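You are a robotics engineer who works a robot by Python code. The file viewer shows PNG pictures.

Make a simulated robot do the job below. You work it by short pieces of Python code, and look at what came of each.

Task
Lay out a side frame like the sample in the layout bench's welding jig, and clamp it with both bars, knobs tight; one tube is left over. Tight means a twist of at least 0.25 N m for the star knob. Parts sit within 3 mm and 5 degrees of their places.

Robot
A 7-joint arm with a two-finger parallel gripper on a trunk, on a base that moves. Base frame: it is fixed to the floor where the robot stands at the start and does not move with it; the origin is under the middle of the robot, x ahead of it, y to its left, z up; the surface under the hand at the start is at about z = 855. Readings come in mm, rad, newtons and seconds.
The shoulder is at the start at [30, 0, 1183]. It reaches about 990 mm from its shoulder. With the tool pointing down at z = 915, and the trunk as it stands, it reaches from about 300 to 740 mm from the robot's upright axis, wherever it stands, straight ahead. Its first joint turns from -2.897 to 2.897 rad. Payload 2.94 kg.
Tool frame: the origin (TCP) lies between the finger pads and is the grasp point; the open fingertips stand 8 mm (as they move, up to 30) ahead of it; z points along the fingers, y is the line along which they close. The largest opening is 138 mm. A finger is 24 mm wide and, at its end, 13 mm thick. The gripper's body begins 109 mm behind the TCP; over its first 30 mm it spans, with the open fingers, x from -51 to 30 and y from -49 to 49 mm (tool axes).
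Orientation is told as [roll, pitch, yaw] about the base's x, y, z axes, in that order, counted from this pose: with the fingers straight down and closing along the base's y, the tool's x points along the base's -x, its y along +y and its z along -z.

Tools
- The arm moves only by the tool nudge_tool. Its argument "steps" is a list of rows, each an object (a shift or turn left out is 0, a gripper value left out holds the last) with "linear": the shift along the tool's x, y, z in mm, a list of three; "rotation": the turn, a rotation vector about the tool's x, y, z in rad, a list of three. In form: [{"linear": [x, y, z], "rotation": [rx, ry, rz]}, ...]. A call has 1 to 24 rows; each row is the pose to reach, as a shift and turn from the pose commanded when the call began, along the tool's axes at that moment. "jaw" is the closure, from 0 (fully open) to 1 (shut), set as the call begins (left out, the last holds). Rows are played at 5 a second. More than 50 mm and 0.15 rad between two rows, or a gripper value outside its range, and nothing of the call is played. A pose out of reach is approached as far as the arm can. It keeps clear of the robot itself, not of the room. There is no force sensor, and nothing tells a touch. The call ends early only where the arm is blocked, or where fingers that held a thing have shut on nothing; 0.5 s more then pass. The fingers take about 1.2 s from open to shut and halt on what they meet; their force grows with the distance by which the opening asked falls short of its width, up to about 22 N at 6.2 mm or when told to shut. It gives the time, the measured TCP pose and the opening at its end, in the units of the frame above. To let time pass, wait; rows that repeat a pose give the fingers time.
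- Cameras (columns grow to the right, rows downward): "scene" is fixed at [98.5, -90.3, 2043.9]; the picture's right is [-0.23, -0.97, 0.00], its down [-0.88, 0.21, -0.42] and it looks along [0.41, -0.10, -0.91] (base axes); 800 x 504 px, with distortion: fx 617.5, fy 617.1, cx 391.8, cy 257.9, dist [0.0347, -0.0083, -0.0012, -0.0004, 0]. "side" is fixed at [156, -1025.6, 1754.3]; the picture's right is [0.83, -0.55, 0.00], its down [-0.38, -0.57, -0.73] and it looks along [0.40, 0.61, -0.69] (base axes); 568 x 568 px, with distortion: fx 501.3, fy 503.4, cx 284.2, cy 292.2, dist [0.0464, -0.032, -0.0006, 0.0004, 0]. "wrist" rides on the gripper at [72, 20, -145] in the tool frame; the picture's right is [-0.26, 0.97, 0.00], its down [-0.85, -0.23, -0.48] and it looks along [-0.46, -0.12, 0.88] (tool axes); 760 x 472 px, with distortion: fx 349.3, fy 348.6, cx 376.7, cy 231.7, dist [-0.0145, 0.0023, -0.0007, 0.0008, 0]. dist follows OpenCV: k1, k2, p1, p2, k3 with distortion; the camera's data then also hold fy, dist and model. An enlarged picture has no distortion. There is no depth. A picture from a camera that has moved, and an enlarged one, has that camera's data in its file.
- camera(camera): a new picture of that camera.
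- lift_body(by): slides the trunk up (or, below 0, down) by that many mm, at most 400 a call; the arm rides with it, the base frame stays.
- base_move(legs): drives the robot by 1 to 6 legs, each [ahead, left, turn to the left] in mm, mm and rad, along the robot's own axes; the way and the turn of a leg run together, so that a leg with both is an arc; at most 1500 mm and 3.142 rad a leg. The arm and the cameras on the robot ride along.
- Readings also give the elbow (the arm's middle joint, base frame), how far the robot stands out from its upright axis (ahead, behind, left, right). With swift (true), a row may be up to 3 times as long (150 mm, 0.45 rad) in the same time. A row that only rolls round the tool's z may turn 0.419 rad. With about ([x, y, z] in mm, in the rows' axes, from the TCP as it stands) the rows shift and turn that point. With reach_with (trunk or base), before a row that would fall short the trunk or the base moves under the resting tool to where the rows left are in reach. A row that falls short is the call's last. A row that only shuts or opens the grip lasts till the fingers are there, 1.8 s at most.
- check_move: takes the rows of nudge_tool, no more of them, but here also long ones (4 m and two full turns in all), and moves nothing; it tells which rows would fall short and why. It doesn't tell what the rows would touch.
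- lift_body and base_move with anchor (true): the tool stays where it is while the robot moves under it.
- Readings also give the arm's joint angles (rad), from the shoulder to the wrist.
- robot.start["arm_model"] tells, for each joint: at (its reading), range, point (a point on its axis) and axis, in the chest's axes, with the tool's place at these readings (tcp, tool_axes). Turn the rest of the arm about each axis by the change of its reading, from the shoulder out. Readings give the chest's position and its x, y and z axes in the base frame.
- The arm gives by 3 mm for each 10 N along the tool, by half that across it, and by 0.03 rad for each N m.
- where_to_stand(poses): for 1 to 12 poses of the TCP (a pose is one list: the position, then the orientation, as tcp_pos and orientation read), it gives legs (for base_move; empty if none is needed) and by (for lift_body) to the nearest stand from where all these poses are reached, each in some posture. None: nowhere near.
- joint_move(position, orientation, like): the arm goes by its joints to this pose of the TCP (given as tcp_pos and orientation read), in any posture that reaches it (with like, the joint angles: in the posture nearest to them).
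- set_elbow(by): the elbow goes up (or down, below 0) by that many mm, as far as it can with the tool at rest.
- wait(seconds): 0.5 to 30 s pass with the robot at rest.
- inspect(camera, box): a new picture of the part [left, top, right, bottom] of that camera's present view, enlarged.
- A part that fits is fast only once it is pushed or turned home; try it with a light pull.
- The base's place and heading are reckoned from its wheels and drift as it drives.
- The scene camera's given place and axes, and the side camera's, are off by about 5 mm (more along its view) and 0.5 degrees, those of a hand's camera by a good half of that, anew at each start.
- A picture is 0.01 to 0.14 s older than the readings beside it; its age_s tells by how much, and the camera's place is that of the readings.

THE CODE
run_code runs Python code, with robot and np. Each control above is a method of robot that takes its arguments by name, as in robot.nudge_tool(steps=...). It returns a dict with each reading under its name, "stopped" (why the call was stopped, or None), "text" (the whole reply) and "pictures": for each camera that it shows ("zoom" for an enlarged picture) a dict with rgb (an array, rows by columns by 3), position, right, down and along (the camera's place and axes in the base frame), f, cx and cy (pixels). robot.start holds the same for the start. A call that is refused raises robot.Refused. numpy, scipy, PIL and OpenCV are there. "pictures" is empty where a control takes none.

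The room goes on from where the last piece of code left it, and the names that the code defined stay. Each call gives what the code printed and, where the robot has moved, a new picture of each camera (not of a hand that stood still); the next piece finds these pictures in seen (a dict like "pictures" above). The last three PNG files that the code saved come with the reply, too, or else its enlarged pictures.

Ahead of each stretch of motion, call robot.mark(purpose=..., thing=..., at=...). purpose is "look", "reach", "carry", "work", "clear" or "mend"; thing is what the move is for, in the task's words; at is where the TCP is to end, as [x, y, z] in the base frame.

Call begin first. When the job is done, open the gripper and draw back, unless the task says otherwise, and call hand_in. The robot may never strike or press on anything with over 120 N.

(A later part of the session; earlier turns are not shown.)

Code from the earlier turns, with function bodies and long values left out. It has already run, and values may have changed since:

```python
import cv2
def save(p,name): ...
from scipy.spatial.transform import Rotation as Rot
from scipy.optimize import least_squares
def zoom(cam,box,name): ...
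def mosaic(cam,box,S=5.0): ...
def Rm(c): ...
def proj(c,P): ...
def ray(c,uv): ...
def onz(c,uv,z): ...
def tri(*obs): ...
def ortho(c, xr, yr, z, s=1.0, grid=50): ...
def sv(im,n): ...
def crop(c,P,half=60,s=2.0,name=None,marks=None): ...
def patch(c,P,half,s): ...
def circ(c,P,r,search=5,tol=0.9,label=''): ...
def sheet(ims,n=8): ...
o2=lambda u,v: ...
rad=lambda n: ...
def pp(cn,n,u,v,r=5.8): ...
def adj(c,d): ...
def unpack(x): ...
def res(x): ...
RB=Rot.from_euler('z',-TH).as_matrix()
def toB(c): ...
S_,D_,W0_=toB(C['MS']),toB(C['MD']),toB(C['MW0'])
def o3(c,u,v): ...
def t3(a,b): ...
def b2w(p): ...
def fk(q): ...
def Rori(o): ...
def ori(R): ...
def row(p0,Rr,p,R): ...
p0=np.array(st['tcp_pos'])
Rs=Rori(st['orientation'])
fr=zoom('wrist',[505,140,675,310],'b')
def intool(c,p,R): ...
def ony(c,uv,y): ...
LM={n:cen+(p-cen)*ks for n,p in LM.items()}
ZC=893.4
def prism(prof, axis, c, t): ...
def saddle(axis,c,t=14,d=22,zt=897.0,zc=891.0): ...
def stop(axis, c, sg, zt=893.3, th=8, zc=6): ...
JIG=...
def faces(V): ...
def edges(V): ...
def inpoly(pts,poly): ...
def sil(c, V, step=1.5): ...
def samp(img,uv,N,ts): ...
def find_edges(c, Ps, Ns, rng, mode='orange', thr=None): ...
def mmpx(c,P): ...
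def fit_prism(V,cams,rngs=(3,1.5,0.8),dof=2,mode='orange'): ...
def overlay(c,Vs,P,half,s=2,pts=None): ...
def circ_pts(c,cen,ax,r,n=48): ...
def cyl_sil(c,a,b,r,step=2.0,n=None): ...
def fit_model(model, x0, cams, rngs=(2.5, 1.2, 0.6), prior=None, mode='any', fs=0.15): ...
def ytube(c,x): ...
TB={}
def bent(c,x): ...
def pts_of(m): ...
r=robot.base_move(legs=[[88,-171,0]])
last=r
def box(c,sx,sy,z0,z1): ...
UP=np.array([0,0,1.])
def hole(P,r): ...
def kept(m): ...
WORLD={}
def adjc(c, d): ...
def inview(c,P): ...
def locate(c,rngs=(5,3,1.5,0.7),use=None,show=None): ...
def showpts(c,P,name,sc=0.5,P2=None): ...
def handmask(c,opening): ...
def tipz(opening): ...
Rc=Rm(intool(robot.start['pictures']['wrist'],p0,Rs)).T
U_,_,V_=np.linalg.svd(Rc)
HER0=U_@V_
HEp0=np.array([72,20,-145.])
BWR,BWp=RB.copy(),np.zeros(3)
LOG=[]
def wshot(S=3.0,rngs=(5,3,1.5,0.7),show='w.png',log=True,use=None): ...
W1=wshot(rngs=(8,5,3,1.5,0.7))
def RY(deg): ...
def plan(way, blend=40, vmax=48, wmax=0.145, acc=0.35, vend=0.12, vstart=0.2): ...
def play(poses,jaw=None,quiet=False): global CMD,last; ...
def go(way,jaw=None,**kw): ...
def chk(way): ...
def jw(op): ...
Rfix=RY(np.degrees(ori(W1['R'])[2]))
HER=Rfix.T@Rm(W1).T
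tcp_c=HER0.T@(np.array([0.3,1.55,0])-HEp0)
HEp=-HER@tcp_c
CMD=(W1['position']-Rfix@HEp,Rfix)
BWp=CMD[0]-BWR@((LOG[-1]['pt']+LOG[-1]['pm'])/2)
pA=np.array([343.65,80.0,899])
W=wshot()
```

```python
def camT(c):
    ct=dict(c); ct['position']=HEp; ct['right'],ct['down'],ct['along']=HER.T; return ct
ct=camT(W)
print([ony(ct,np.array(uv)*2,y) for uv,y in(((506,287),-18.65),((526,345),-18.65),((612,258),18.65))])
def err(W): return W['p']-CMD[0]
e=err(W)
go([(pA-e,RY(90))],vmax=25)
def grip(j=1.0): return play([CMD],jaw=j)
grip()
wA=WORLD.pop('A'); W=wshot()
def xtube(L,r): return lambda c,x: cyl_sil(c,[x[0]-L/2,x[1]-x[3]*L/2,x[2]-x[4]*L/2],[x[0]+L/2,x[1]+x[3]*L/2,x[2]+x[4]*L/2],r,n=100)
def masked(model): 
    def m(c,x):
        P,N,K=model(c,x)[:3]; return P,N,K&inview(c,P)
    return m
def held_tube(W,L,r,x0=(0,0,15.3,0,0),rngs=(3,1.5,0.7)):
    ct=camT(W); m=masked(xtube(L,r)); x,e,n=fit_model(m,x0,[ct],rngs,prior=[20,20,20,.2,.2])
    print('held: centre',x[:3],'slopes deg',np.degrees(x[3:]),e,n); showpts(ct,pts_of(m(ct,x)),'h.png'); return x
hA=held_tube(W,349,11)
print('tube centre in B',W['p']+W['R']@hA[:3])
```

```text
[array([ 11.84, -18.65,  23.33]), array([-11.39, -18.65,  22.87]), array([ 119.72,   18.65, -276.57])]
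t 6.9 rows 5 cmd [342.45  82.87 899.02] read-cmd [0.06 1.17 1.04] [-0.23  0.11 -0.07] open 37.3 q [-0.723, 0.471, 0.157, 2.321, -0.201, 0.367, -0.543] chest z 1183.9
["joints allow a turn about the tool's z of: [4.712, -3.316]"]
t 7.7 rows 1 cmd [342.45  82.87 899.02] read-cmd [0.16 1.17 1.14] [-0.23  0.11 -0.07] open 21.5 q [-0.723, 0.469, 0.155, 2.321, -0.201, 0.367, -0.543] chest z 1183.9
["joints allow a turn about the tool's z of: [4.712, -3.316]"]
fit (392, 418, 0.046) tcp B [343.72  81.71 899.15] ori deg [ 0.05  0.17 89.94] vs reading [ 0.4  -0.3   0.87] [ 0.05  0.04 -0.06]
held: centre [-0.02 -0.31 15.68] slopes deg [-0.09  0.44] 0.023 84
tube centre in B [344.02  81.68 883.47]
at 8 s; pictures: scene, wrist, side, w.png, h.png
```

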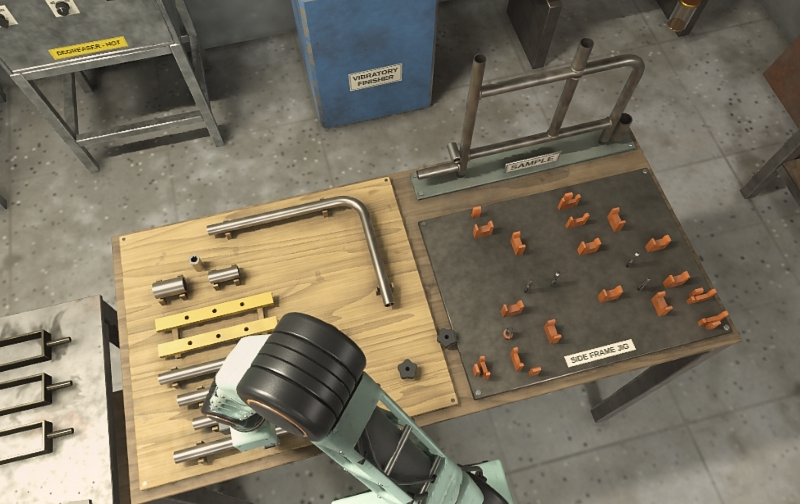

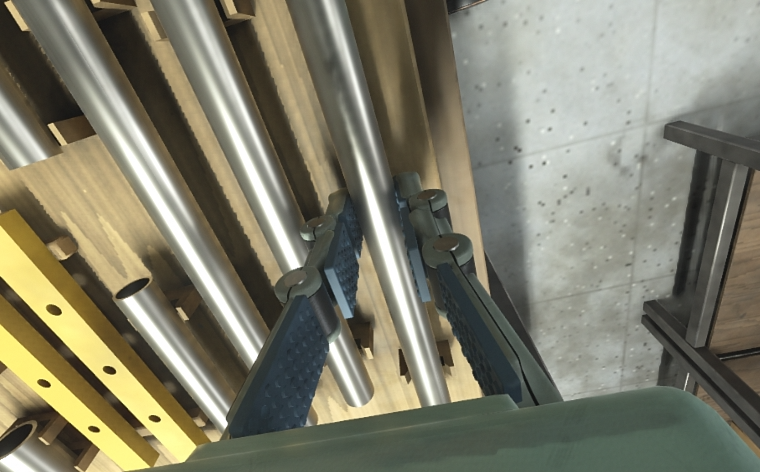

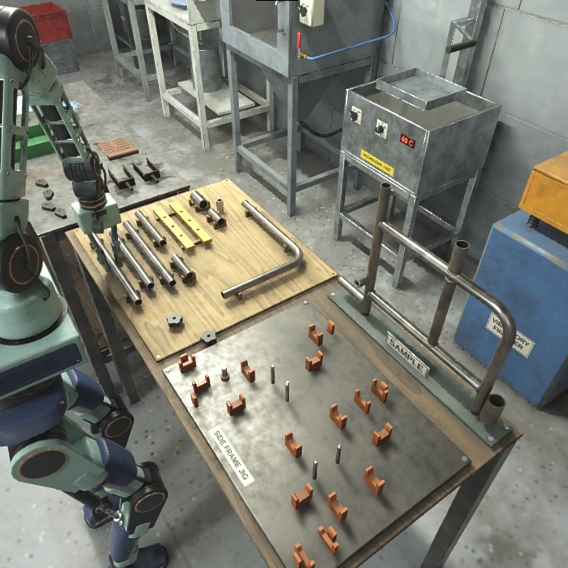

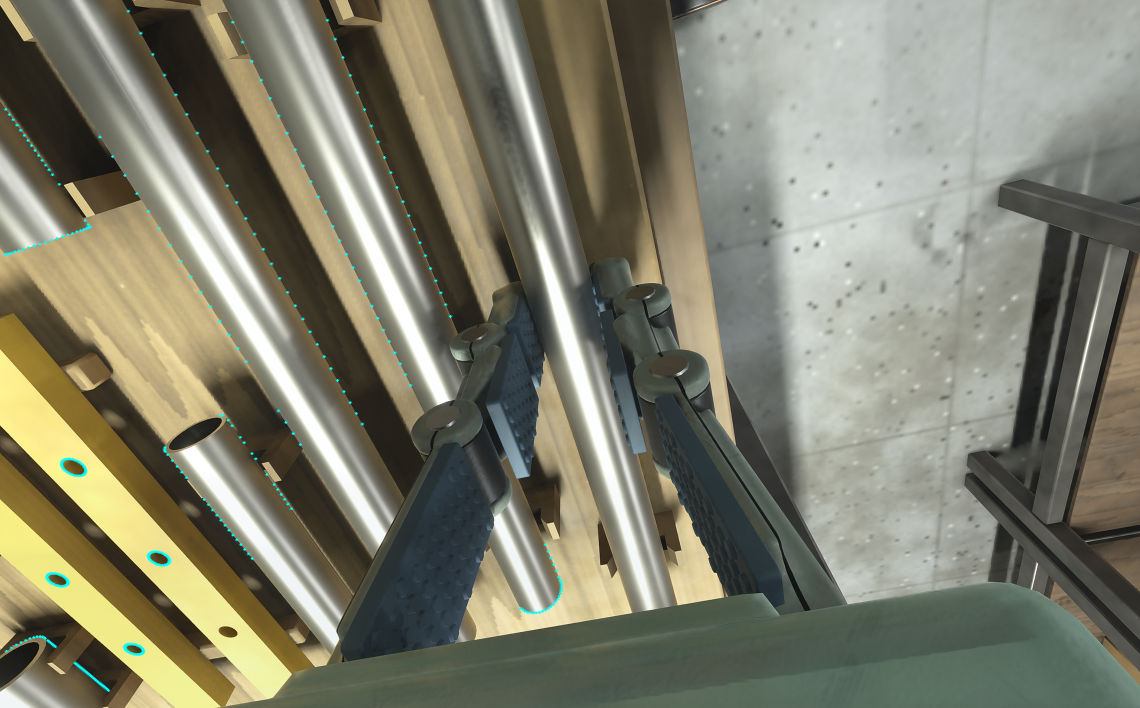

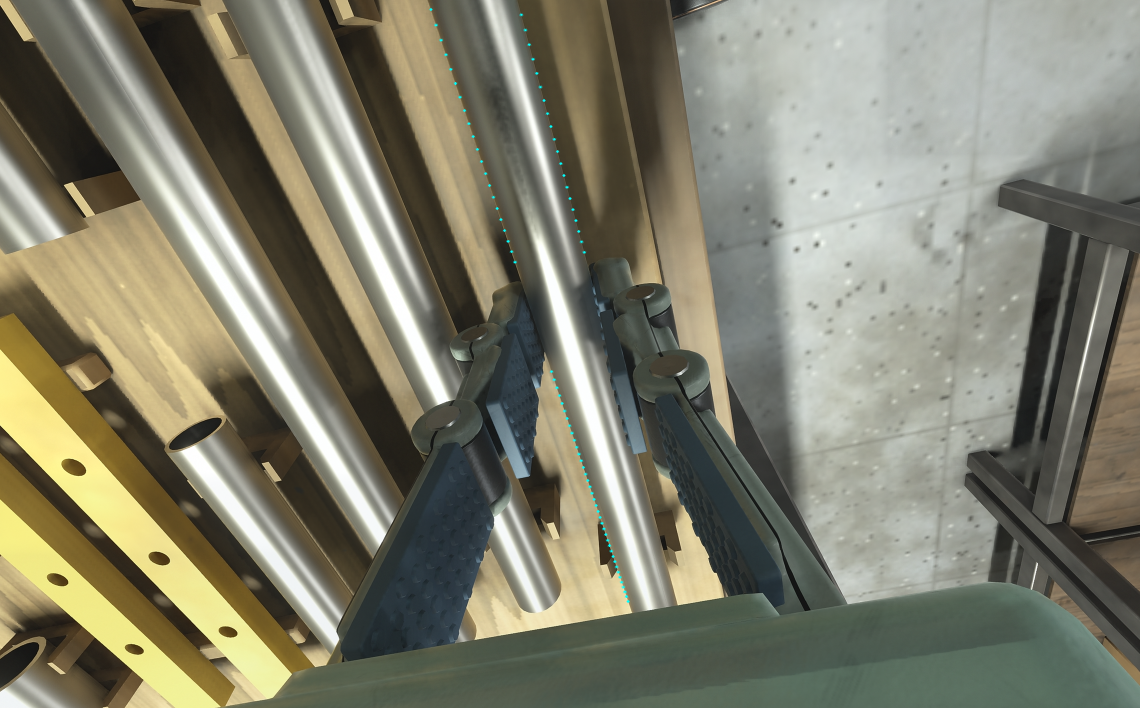

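```python
robot.start["joints allow a turn about the tool's z of"]=None
def fshot(cam,P,half=60):
    # enlarged picture of a fixed camera about a bench point, with the calibrated pose
    ref=S_ if cam=='scene' else D_; raw=robot.start['pictures'][cam]; c=dict(raw)
    for k in('position','right','down','along'): c[k]=ref[k]
    uv=proj(c,P); H,Wd=raw['rgb'].shape[:2]; hh=max(half*mmpx(c,P),H/12); hw=hh*Wd/H
    u=np.clip(uv[0],hw,Wd-hw); v=np.clip(uv[1],hh,H-hh)
    z=dict(robot.inspect(camera=cam,box=[int(u-hw),int(v-hh),int(u+hw),int(v+hh)])['pictures']['zoom'])
    for k in('position','right','down','along'): z[k]=ref[k]
    return z
tA=np.array([509,-425.1,ZC])
robot.mark(purpose='carry',thing='long tube (back post)',at=list(b2w(tA+[1.7,0,15.6])))
p=CMD[0]
go([(p+[0,0,80],RY(90)),((455,-170,985),RY(45)),((510.7,-425,980),RY(0)),((510.7,-425,930),RY(0))],blend=[(45,80),120,(70,35)],vmax=45)
W=wshot(); hA2=held_tube(W,349,11,x0=[1.7,-0.3,15.6,0,0])
print('centre',W['p']+W['R']@hA2[:3])
def gtube(L,r):
    def m(c,x):
        u=np.array([np.cos(x[3])*np.cos(x[4]),np.sin(x[3])*np.cos(x[4]),np.sin(x[4])]); return cyl_sil(c,x[:3]-u*L/2,x[:3]+u*L/2,r,n=80)
    return masked(m)
def fixed_tube(L,r,x0,cams=('scene','side'),extra=[],rngs=(3,1.5,0.7)):
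    cs=[fshot(k,x0[:3],L*0.6) for k in cams]; m=gtube(L,r); x,e,n=fit_model(m,x0,cs+extra,rngs,prior=[20,20,20,.2,.2])
    print('fixed cams: centre',x[:3],'yaw,tilt',np.degrees(x[3:]),e,n); sv(sheet([showpts(c,pts_of(m(c,x)),None,1.0) for c in cs],len(cs)),'f.png'); return x
x=fixed_tube(349,11,np.r_[W['p']+W['R']@hA2[:3],0,0])
```

```text
t 11.5 rows 17 cmd [ 510.7 -425.   930. ] read-cmd [ 0.07  0.46 -1.04] [-0.    0.06  0.15] open 21.5 q [0.293, 0.627, -0.311, 1.885, 0.29, 0.675, -0.801] chest z 1183.9
fit (482, 544, 0.06) tcp B [ 512.5  -425.88  928.2 ] ori deg [-0.    0.07  0.12] vs reading [ 1.05  0.93 -0.11] [-0.05  0.04 -0.04]
held: centre [ 1.65 -0.46 16.21] slopes deg [-0.07  0.36] 0.028 76
centre [ 510.84 -426.34  911.99]
fixed cams: centre [ 510.59 -425.81  913.21] yaw,tilt [0.17 0.19] 0.148 245
at 12 s; pictures: scene, wrist, side, w.png, h.png, f.png
```

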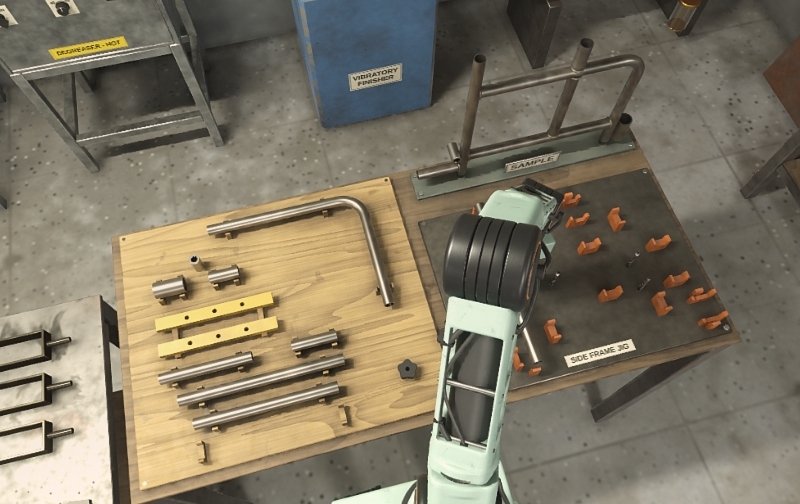

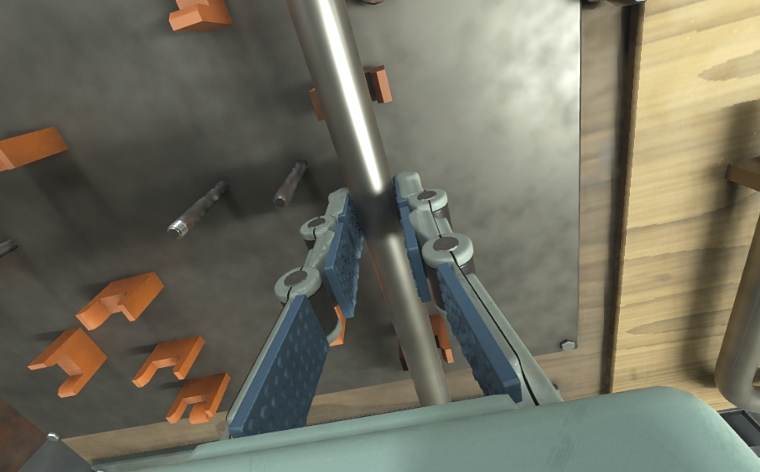

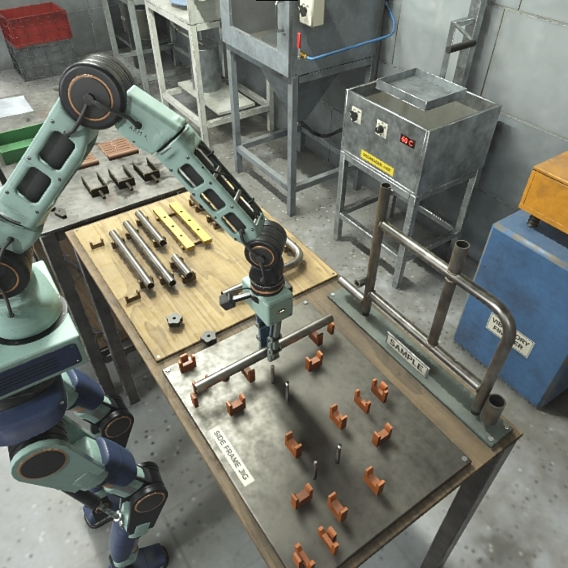

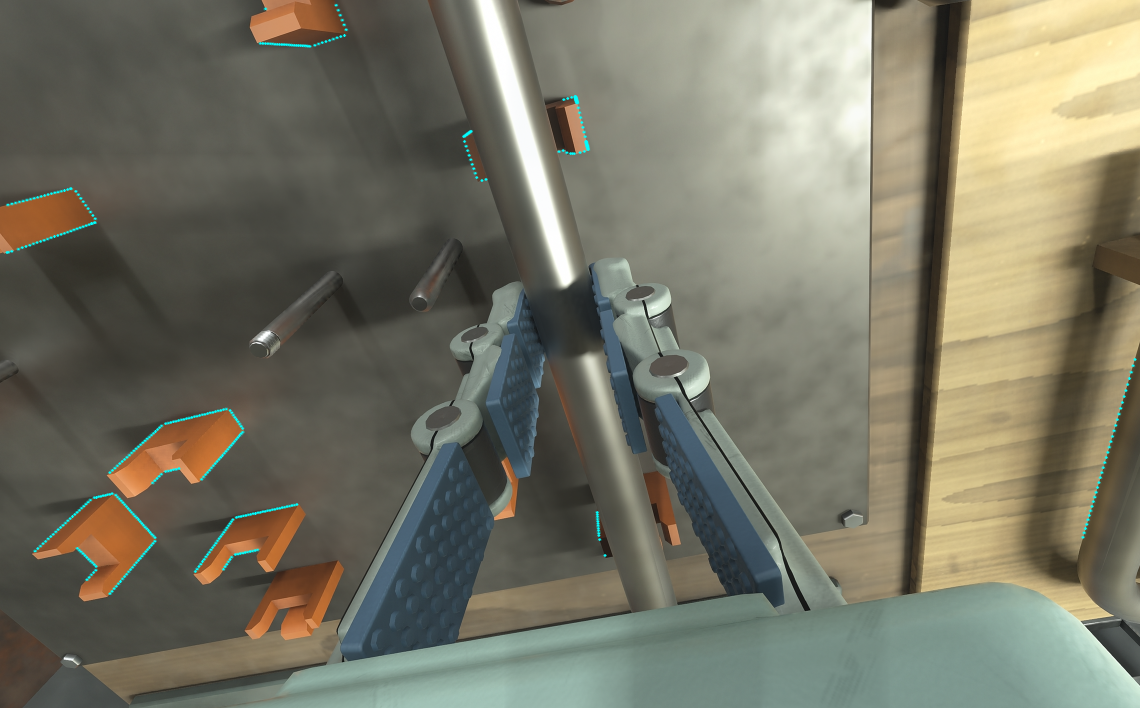

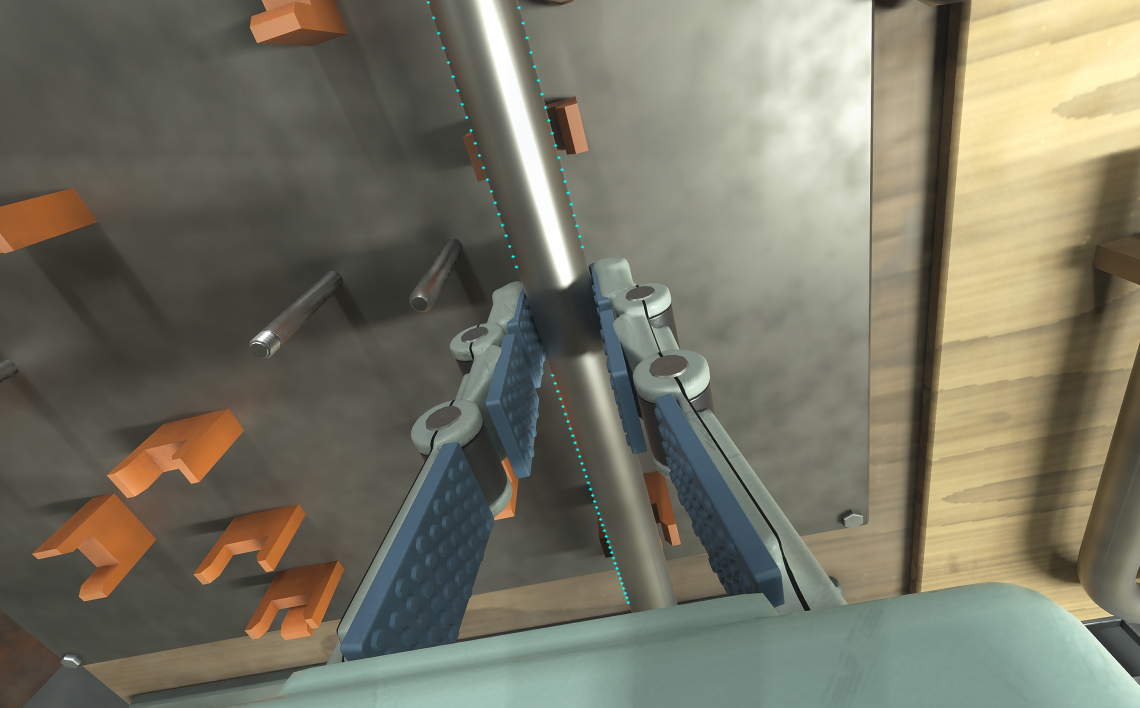

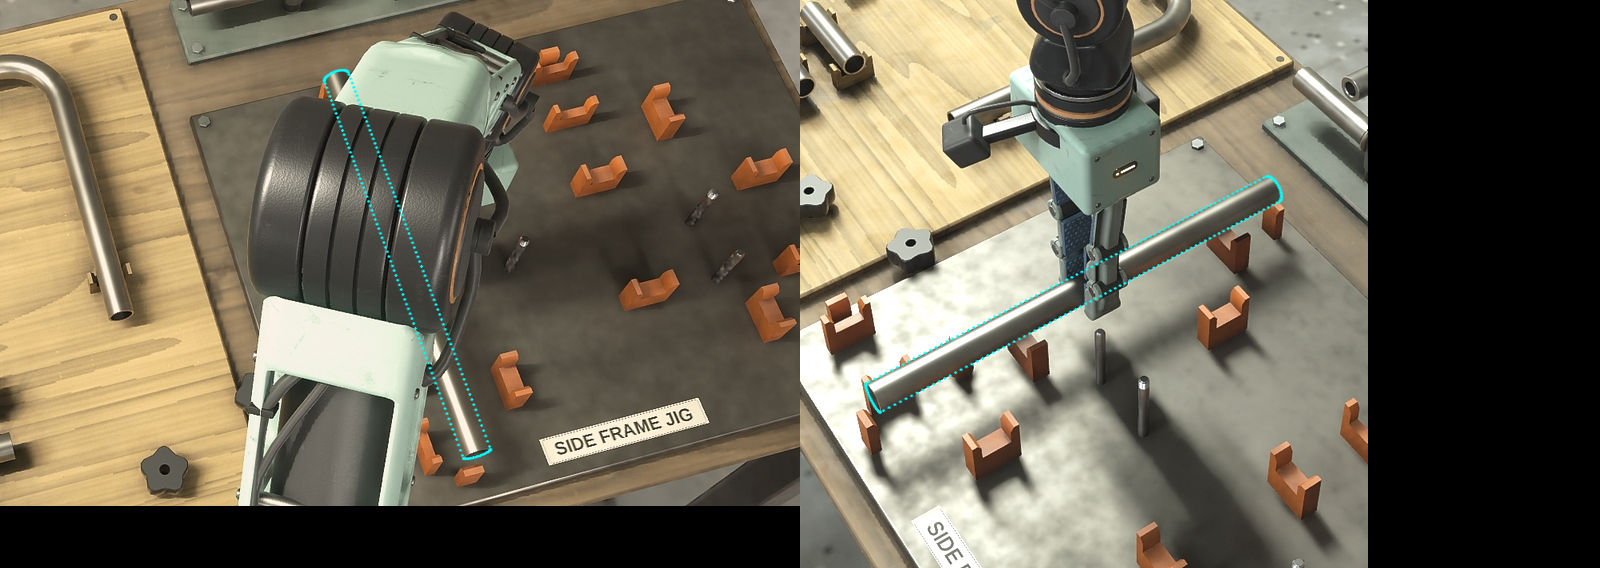

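```python
def lower(dxy,dz,dyaw=0,vmax=10,Rn=None):
    p=CMD[0]; R=Rn if Rn is not None else Rot.from_euler('z',dyaw,degrees=True).as_matrix()@CMD[1]
    return go([(p+[dxy[0],dxy[1],-3],R),(p+[dxy[0],dxy[1],dz],R)],blend=2,vmax=vmax,vstart=0.4,vend=0.25)
lower((-1.7,0.9),-19.6,-0.15)
W=wshot(show=None); x=fixed_tube(349,11,np.r_[tA,0,0])
if abs(x[2]-ZC)<1.2:
    robot.mark(purpose='clear',thing='long tube (back post)',at=list(b2w(CMD[0]+[0,0,70]))); grip(jw(36))
    x=fixed_tube(349,11,np.r_[tA,0,0])
```

```text
t 12.8 rows 5 cmd [ 509.  -424.1  910.4] read-cmd [ 0.08 -0.11 -0.94] [ 0.11  0.06 -0.05] open 21.5 q [0.305, 0.658, -0.293, 1.897, 0.305, 0.63, -0.808] chest z 1183.9
fit (443, 512, 0.058) tcp B [ 510.01 -424.54  909.2 ] ori deg [-0.01  0.06 -0.3 ] vs reading [ 0.26 -0.55 -0.27] [ 0.03 -0.1  -0.06]
fixed cams: centre [ 508.13 -424.57  894.22] yaw,tilt [-0.24  0.11] 0.099 209
t 13.4 rows 1 cmd [ 509.  -424.1  910.4] read-cmd [ 0.28 -0.22 -0.94] [ 0.11 -0.   -0.05] open 36.0 q [0.305, 0.66, -0.293, 1.895, 0.305, 0.63, -0.808] chest z 1184.0
fixed cams: centre [ 508.1  -424.61  893.63] yaw,tilt [-0.28  0.05] 0.042 217
at 13 s; pictures: scene, wrist, side, f.png
```

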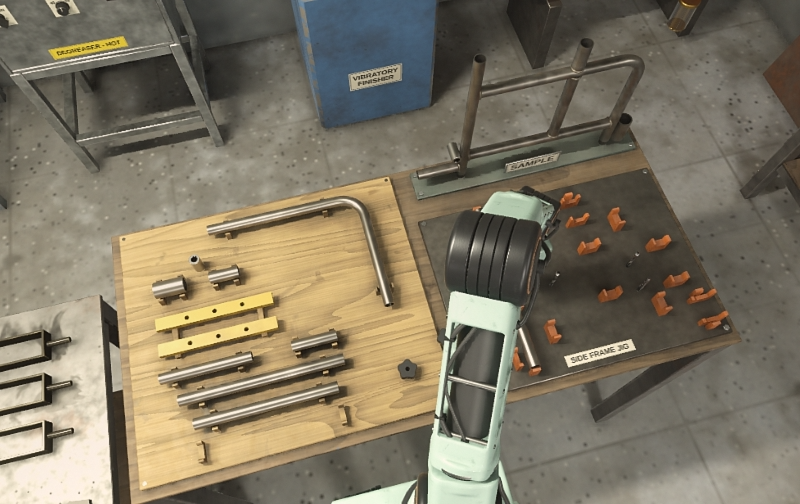

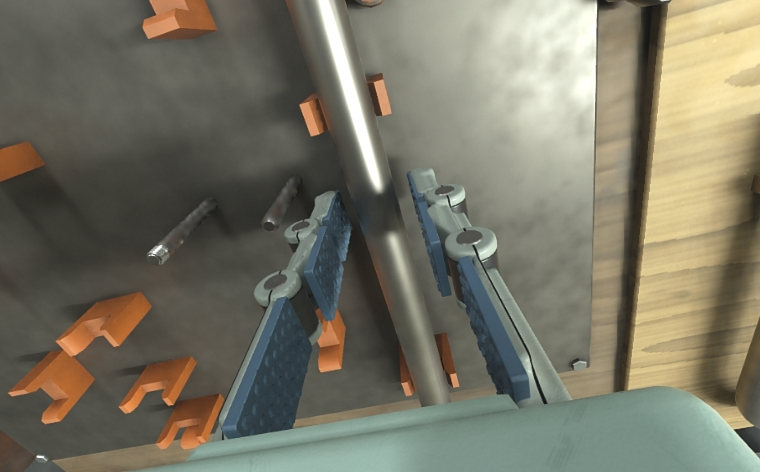

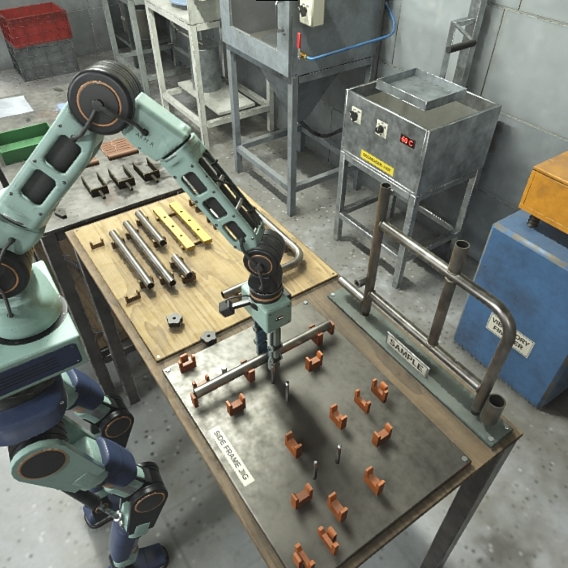

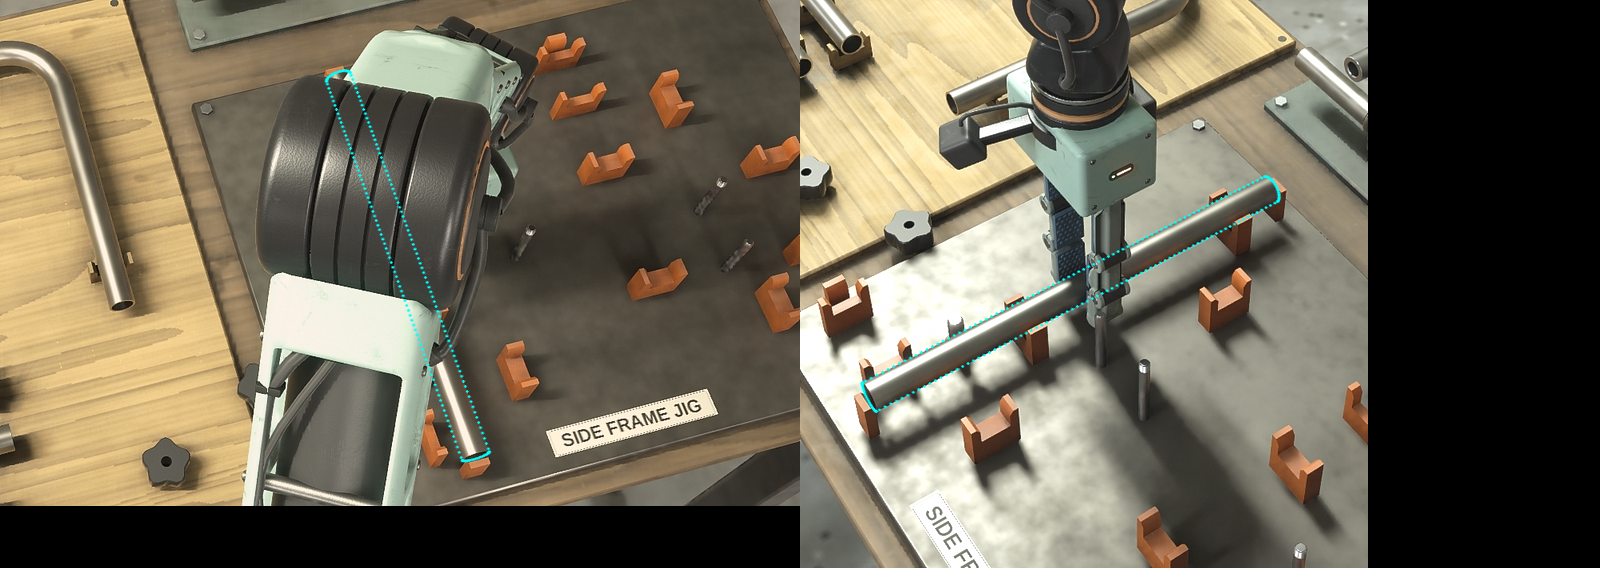

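```python
PL={'A':(349,11,x.copy())}
def addplaced(n): WORLD['P'+n]=((lambda c,n=n:kept(gtube(PL[n][0],PL[n][1])(c,PL[n][2]))),'any')
addplaced('A')
def onx(c,uv,x):
    d=ray(c,uv); return c['position']+d*(x-c['position'][0])/d[0]
cT=camT(fr)
for uv in [(410,104),(488,115),(336,120),(415,86),(282,42),(300,70),(678,255),(560,265),(690,222)]: print(uv,onx(cT,uv,13))
robot.mark(purpose='clear',thing='long tube (back post)',at=list(b2w(CMD[0]+[0,0,55])))
go([(CMD[0]+[0,0,55],CMD[1])],vstart=0.3,vend=0.4)
pG=np.array([678.8,230.0,898])
robot.mark(purpose='reach',thing='thick short tube (caster socket)',at=list(b2w(pG)))
go([((570,-130,1000),RY(40)),(pG+[0,0,90],RY(90)),(pG+[0,0,42],RY(90))],jaw=jw(50),blend=[150,(80,35)])
W=wshot(); print(err(W))
```

```text
(410, 104) [ 13.    82.03 -31.71]
(488, 115) [ 13.   86.8 -38.9]
(336, 120) [ 13.    73.42 -31.26]
(415, 86) [ 13.    85.05 -27.25]
(282, 42) [13.   79.37 -2.66]
(300, 70) [ 13.    76.84 -14.06]
(678, 255) [ 13.    83.16 -70.97]
(560, 265) [ 13.    74.86 -68.87]
(690, 222) [ 13.    87.34 -66.74]
t 14.5 rows 3 cmd [ 509.  -424.1  965.4] read-cmd [0.99 0.37 0.76] [ 0.06  0.11 -0.16] open 36.0 q [0.251, 0.553, -0.36, 1.883, 0.274, 0.752, -0.782] chest z 1184.4
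t 18.6 rows 18 cmd [678.8 230.  940. ] read-cmd [-0.46 -0.92 -0.04] [-0.11 -0.06 -0.3 ] open 49.9 q [-0.613, 1.218, 0.101, 0.627, -0.099, 1.3, -0.916] chest z 1181.6
fit (352, 386, 0.068) tcp B [679.52 228.92 939.45] ori deg [ 0.01  0.22 89.73] vs reading [ 1.32 -1.5   1.2 ] [-0.2   0.04 -0.04]
[ 0.72 -1.08 -0.55]
at 19 s; pictures: scene, wrist, side, w.png
```

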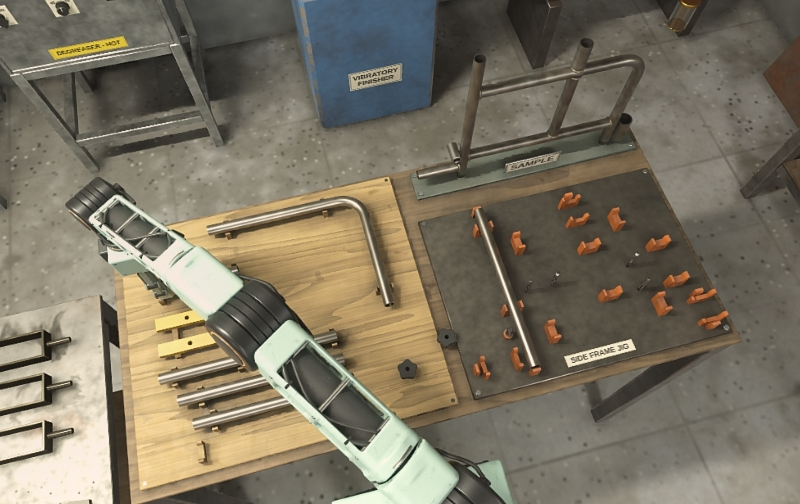

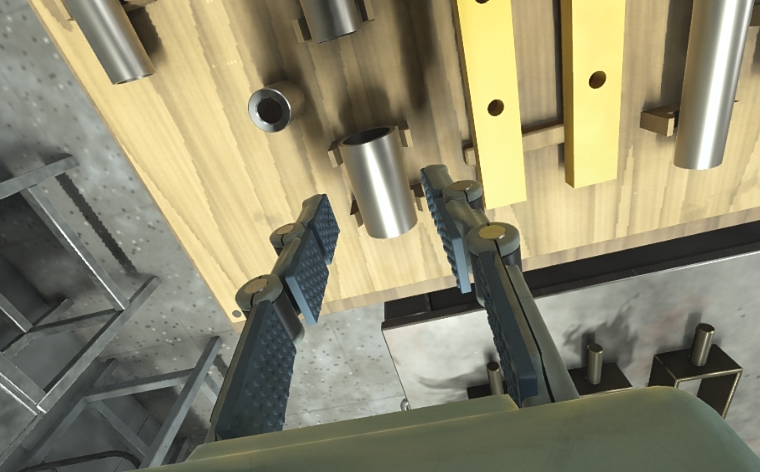

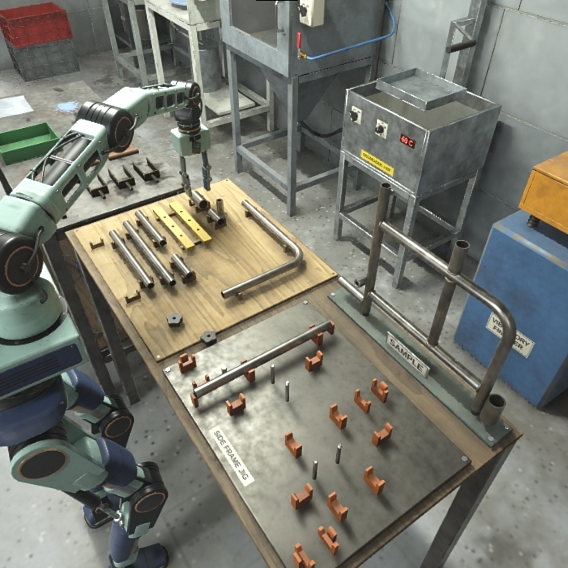

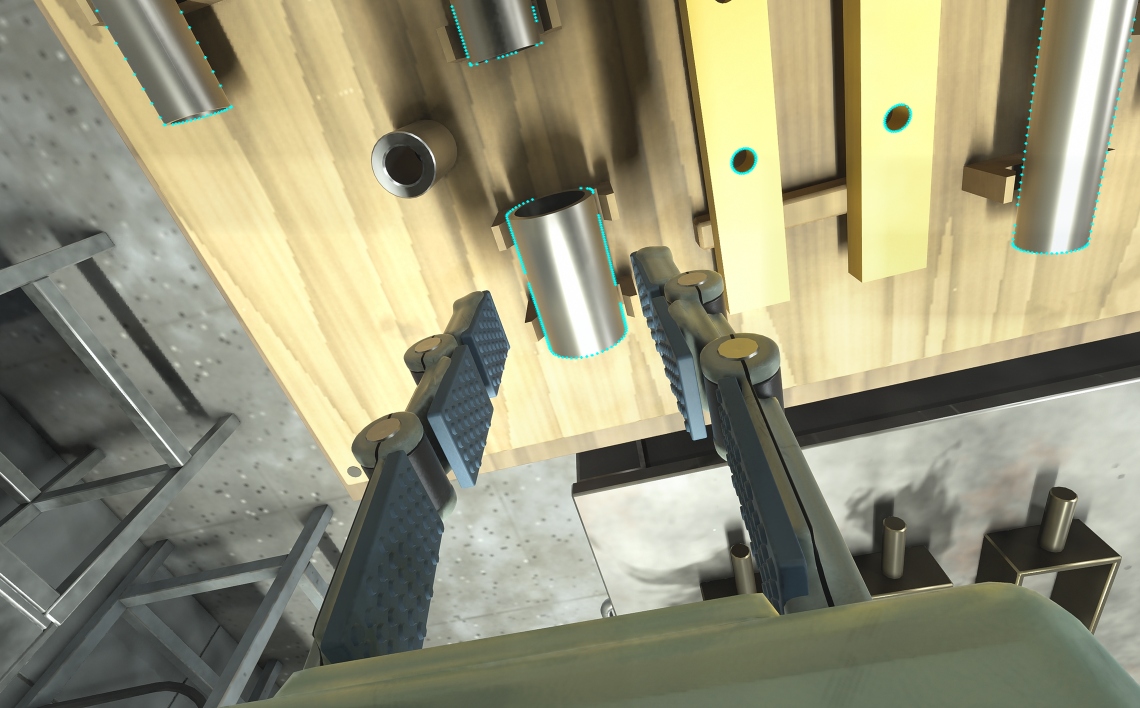

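```python
def pick(p,yaw=90,name=None):
    e=err(W); dy=np.degrees(ori(W['R'])[2]-ori(CMD[1])[2])
    go([(np.array(p)-0.7*e,RY(yaw-0.5*dy))],vmax=25); grip()
    if name: WORLD.pop(name)
pick(pG,90,'G')
W=wshot(show=None); hG=held_tube(W,59,17,x0=[0,-0.3,14.3,0,0]); print(W['p']+W['R']@hG[:3])
assert 31<last['opening']<35
tG=np.array([363.8,-794.1,ZC])
robot.mark(purpose='carry',thing='thick short tube (caster socket)',at=list(b2w(tG+[0,0,14.3])))
p=CMD[0]; hv=tG-RY(0)@hG[:3]+[-1,0.5,0]
go([(p+[0,0,70],RY(90)),(p+[-18,-60,76],RY(85))],blend=[(35,60)],vstart=0.3,vend=0.5)
pl=plan([((520,-280,1000),RY(45)),(hv+[0,0,80],RY(0)),(hv+[0,0,25],RY(0))],blend=[200,(90,40)],vmax=49.5,vstart=0.45); print(len(pl)); play(pl)
W=wshot(); hG=held_tube(W,59,17,x0=hG); c=W['p']+W['R']@hG[:3]; print(c)
x=fixed_tube(59,17,np.r_[c,0,0])
```

```text
t 20.0 rows 5 cmd [678.3  230.75 898.39] read-cmd [ 2.06 -0.51 -0.13] [-0.06 -0.11  0.08] open 49.9 q [-0.613, 1.278, 0.101, 0.627, -0.103, 1.241, -0.922] chest z 1181.6
t 20.8 rows 1 cmd [678.3  230.75 898.39] read-cmd [ 2.16 -0.61 -0.03] [ 0.06 -0.11  0.08] open 33.7 q [-0.613, 1.278, 0.101, 0.63, -0.103, 1.239, -0.922] chest z 1181.6
fit (153, 170, 0.073) tcp B [679.76 229.64 898.22] ori deg [-0.1  0.1 90.2] vs reading [ 0.29 -0.09  0.27] [ 0.02  0.01 -0.15]
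held: centre [-2.36 -0.74 16.51] slopes deg [ 0.88 -3.19] 0.037 87
[680.52 231.98 881.7 ]
t 22.3 rows 5 cmd [660.3  170.75 974.39] read-cmd [-0.13  0.55  0.07] [ 0.12  0.05 -0.11] open 33.7 q [-0.552, 0.955, 0.066, 1.045, -0.059, 1.143, -0.892] chest z 1181.8
24
t 27.6 rows 24 cmd [ 360.44 -792.86  934.91] read-cmd [-0.08 -0.27  0.45] [-0.11 -0.    0.21] open 33.7 q [1.009, 1.108, -0.37, 0.909, 0.36, 1.175, -1.349] chest z 1181.7
fit (284, 326, 0.045) tcp B [ 361.42 -793.97  934.65] ori deg [-0.02  0.06  0.07] vs reading [0.98 0.57 0.37] [ 0.06  0.05 -0.12]
held: centre [-0.6  -0.39 14.96] slopes deg [-0.18  1.48] 0.064 94
[ 362.   -794.37  919.69]
fixed cams: centre [ 362.08 -794.08  919.14] yaw,tilt [ 0.45 -2.15] 0.123 183
at 28 s; pictures: scene, wrist, side, w.png, h.png, f.png
```

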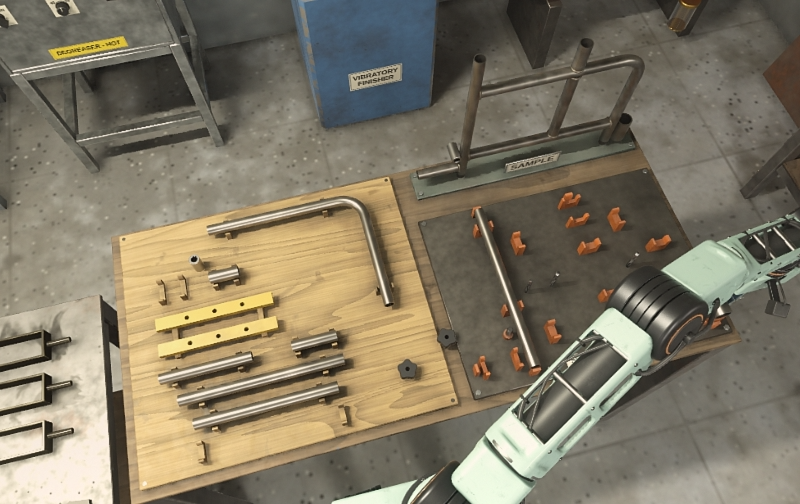

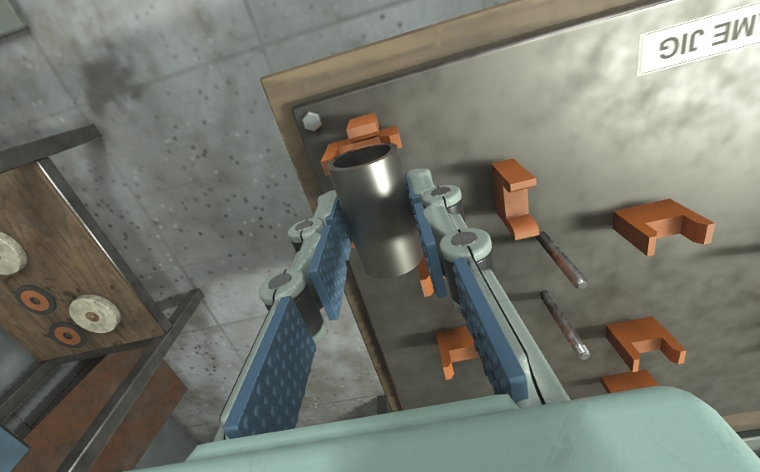

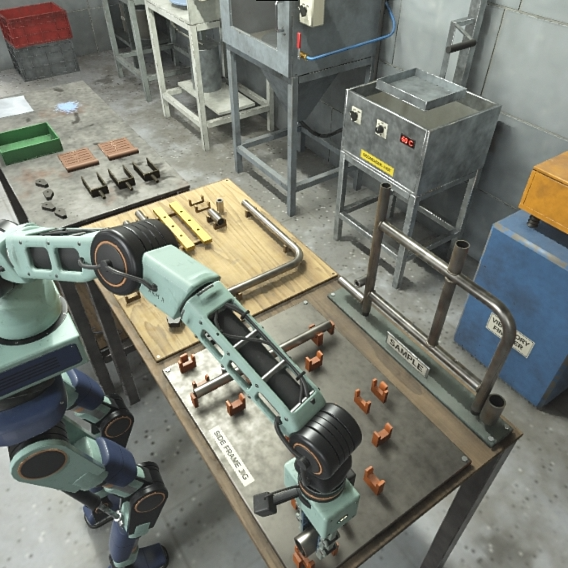

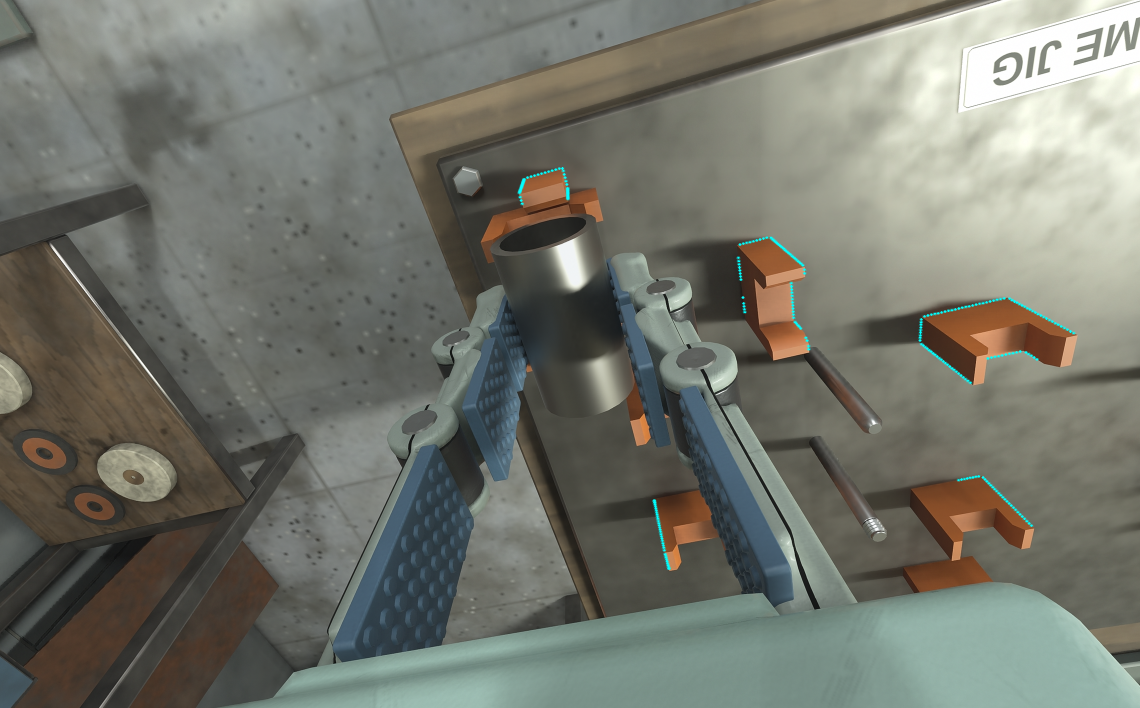

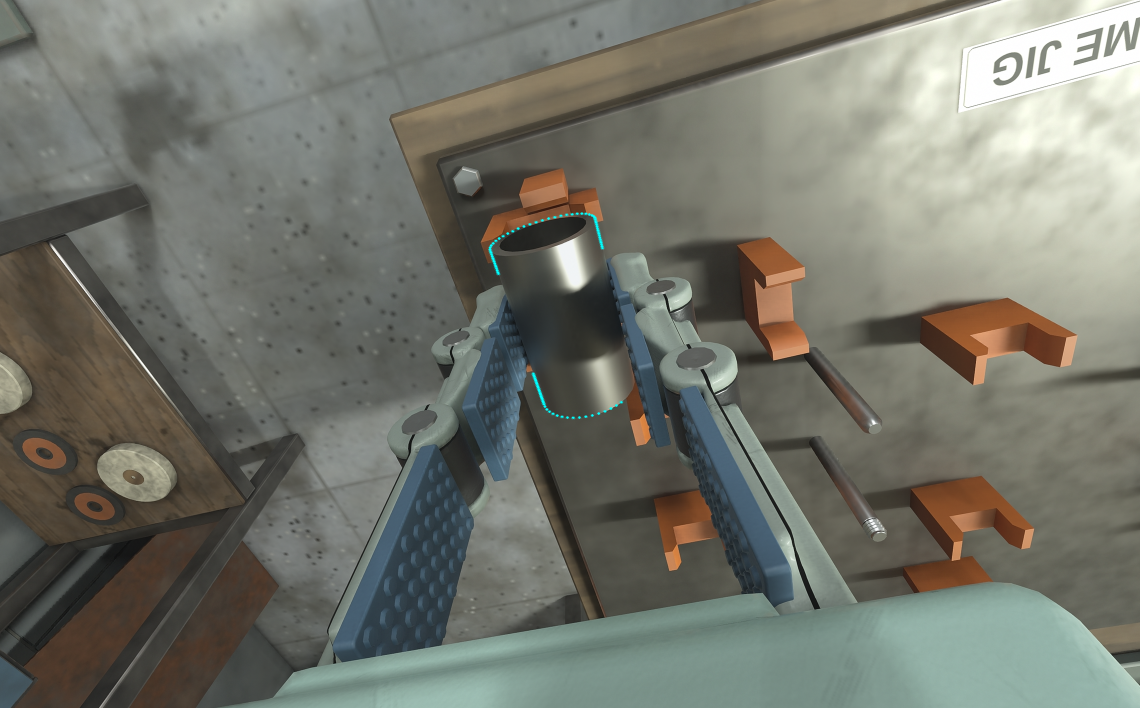

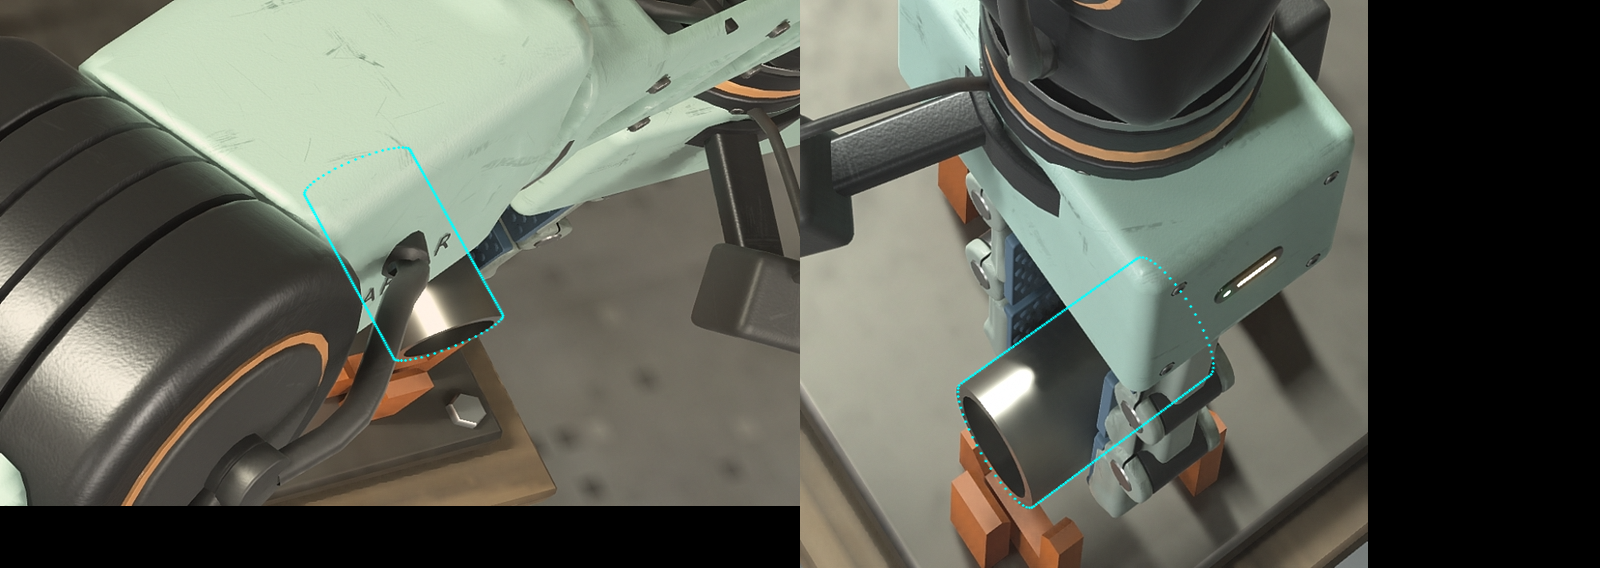

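```python
def held_tube(W,L,r,x0=(0,-0.3,15.3,0,0.003),rngs=(1.5,0.8,0.5),sp=0.01,show=None):
    ct=camT(W); m=masked(xtube(L,r)); x,e,n=fit_model(m,x0,[ct],rngs,prior=[2,2,2,sp,sp])
    print('held: centre',x[:3],'slopes deg',np.degrees(x[3:]),e,n,'-> B',W['p']+W['R']@x[:3])
    if show: showpts(W,W['pts'],show,0.4,P2=W['p']+pts_of(m(ct,x))@W['R'].T)
    return x
def fixed_tube(L,r,x0,cams=('scene','side'),extra=[],rngs=(2,1.2,0.7),show=None):
    cs=[fshot(k,x0[:3],L*0.6) for k in cams]; m=gtube(L,r); x,e,n=fit_model(m,x0,cs+extra,rngs,prior=[3,3,3,.02,.02])
    print('fixed cams: centre',x[:3],'yaw,tilt',np.degrees(x[3:]),e,n)
    if show: sv(sheet([showpts(c,pts_of(m(c,x)),None,0.7) for c in cs],len(cs)),show)
    return x
hG=held_tube(W,59,17,x0=[-0.4,-0.3,14.5,0,0.003])
c=W['p']+W['R']@hG[:3]; d=tG-c; print(d)
lower(d[:2]*0.8,d[2]+0.1)
W=wshot(show=None); hG=held_tube(W,59,17,x0=hG); c=W['p']+W['R']@hG[:3]
if abs(c[2]-ZC)<1.5:
    robot.mark(purpose='clear',thing='thick short tube (caster socket)',at=list(b2w(CMD[0]+[0,0,60]))); grip(jw(46))
    W=wshot(show=None,log=False); x=fixed_tube(59,17,np.r_[tG,0,0],extra=[W],show='f.png')
```

```text
held: centre [-0.57 -0.39 14.92] slopes deg [-0.1   1.01] 0.074 90 -> B [ 361.97 -794.37  919.73]
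[  1.83   0.27 -26.33]
t 28.8 rows 5 cmd [ 361.9  -792.65  908.68] read-cmd [-0.55 -0.91  0.68] [-0.11 -0.    0.21] open 33.7 q [1.011, 1.145, -0.36, 0.915, 0.363, 1.133, -1.349] chest z 1181.7
fit (291, 327, 0.04) tcp B [ 362.69 -793.34  908.3 ] ori deg [-0.05  0.02  0.09] vs reading [ 0.71 -0.47 -0.64] [ 0.05  0.13 -0.08]
held: centre [-0.55 -0.34 14.73] slopes deg [-0.07  0.73] 0.045 91 -> B [ 363.23 -793.69  893.57]
t 29.8 rows 1 cmd [ 361.9  -792.65  908.68] read-cmd [-0.55 -1.11  1.08] [-0.11 -0.    0.21] open 46.1 q [1.012, 1.145, -0.36, 0.913, 0.363, 1.133, -1.349] chest z 1181.7
fit (306, 340, 0.039) tcp B [ 362.65 -793.46  908.68] ori deg [-0.1   0.01  0.08] vs reading [ 0.73 -0.49 -0.6 ] [ 0.04  0.14 -0.08]
fixed cams: centre [ 363.18 -793.56  893.03] yaw,tilt [-0.06  0.25] 0.052 367
at 30 s; pictures: scene, wrist, side, f.png
```

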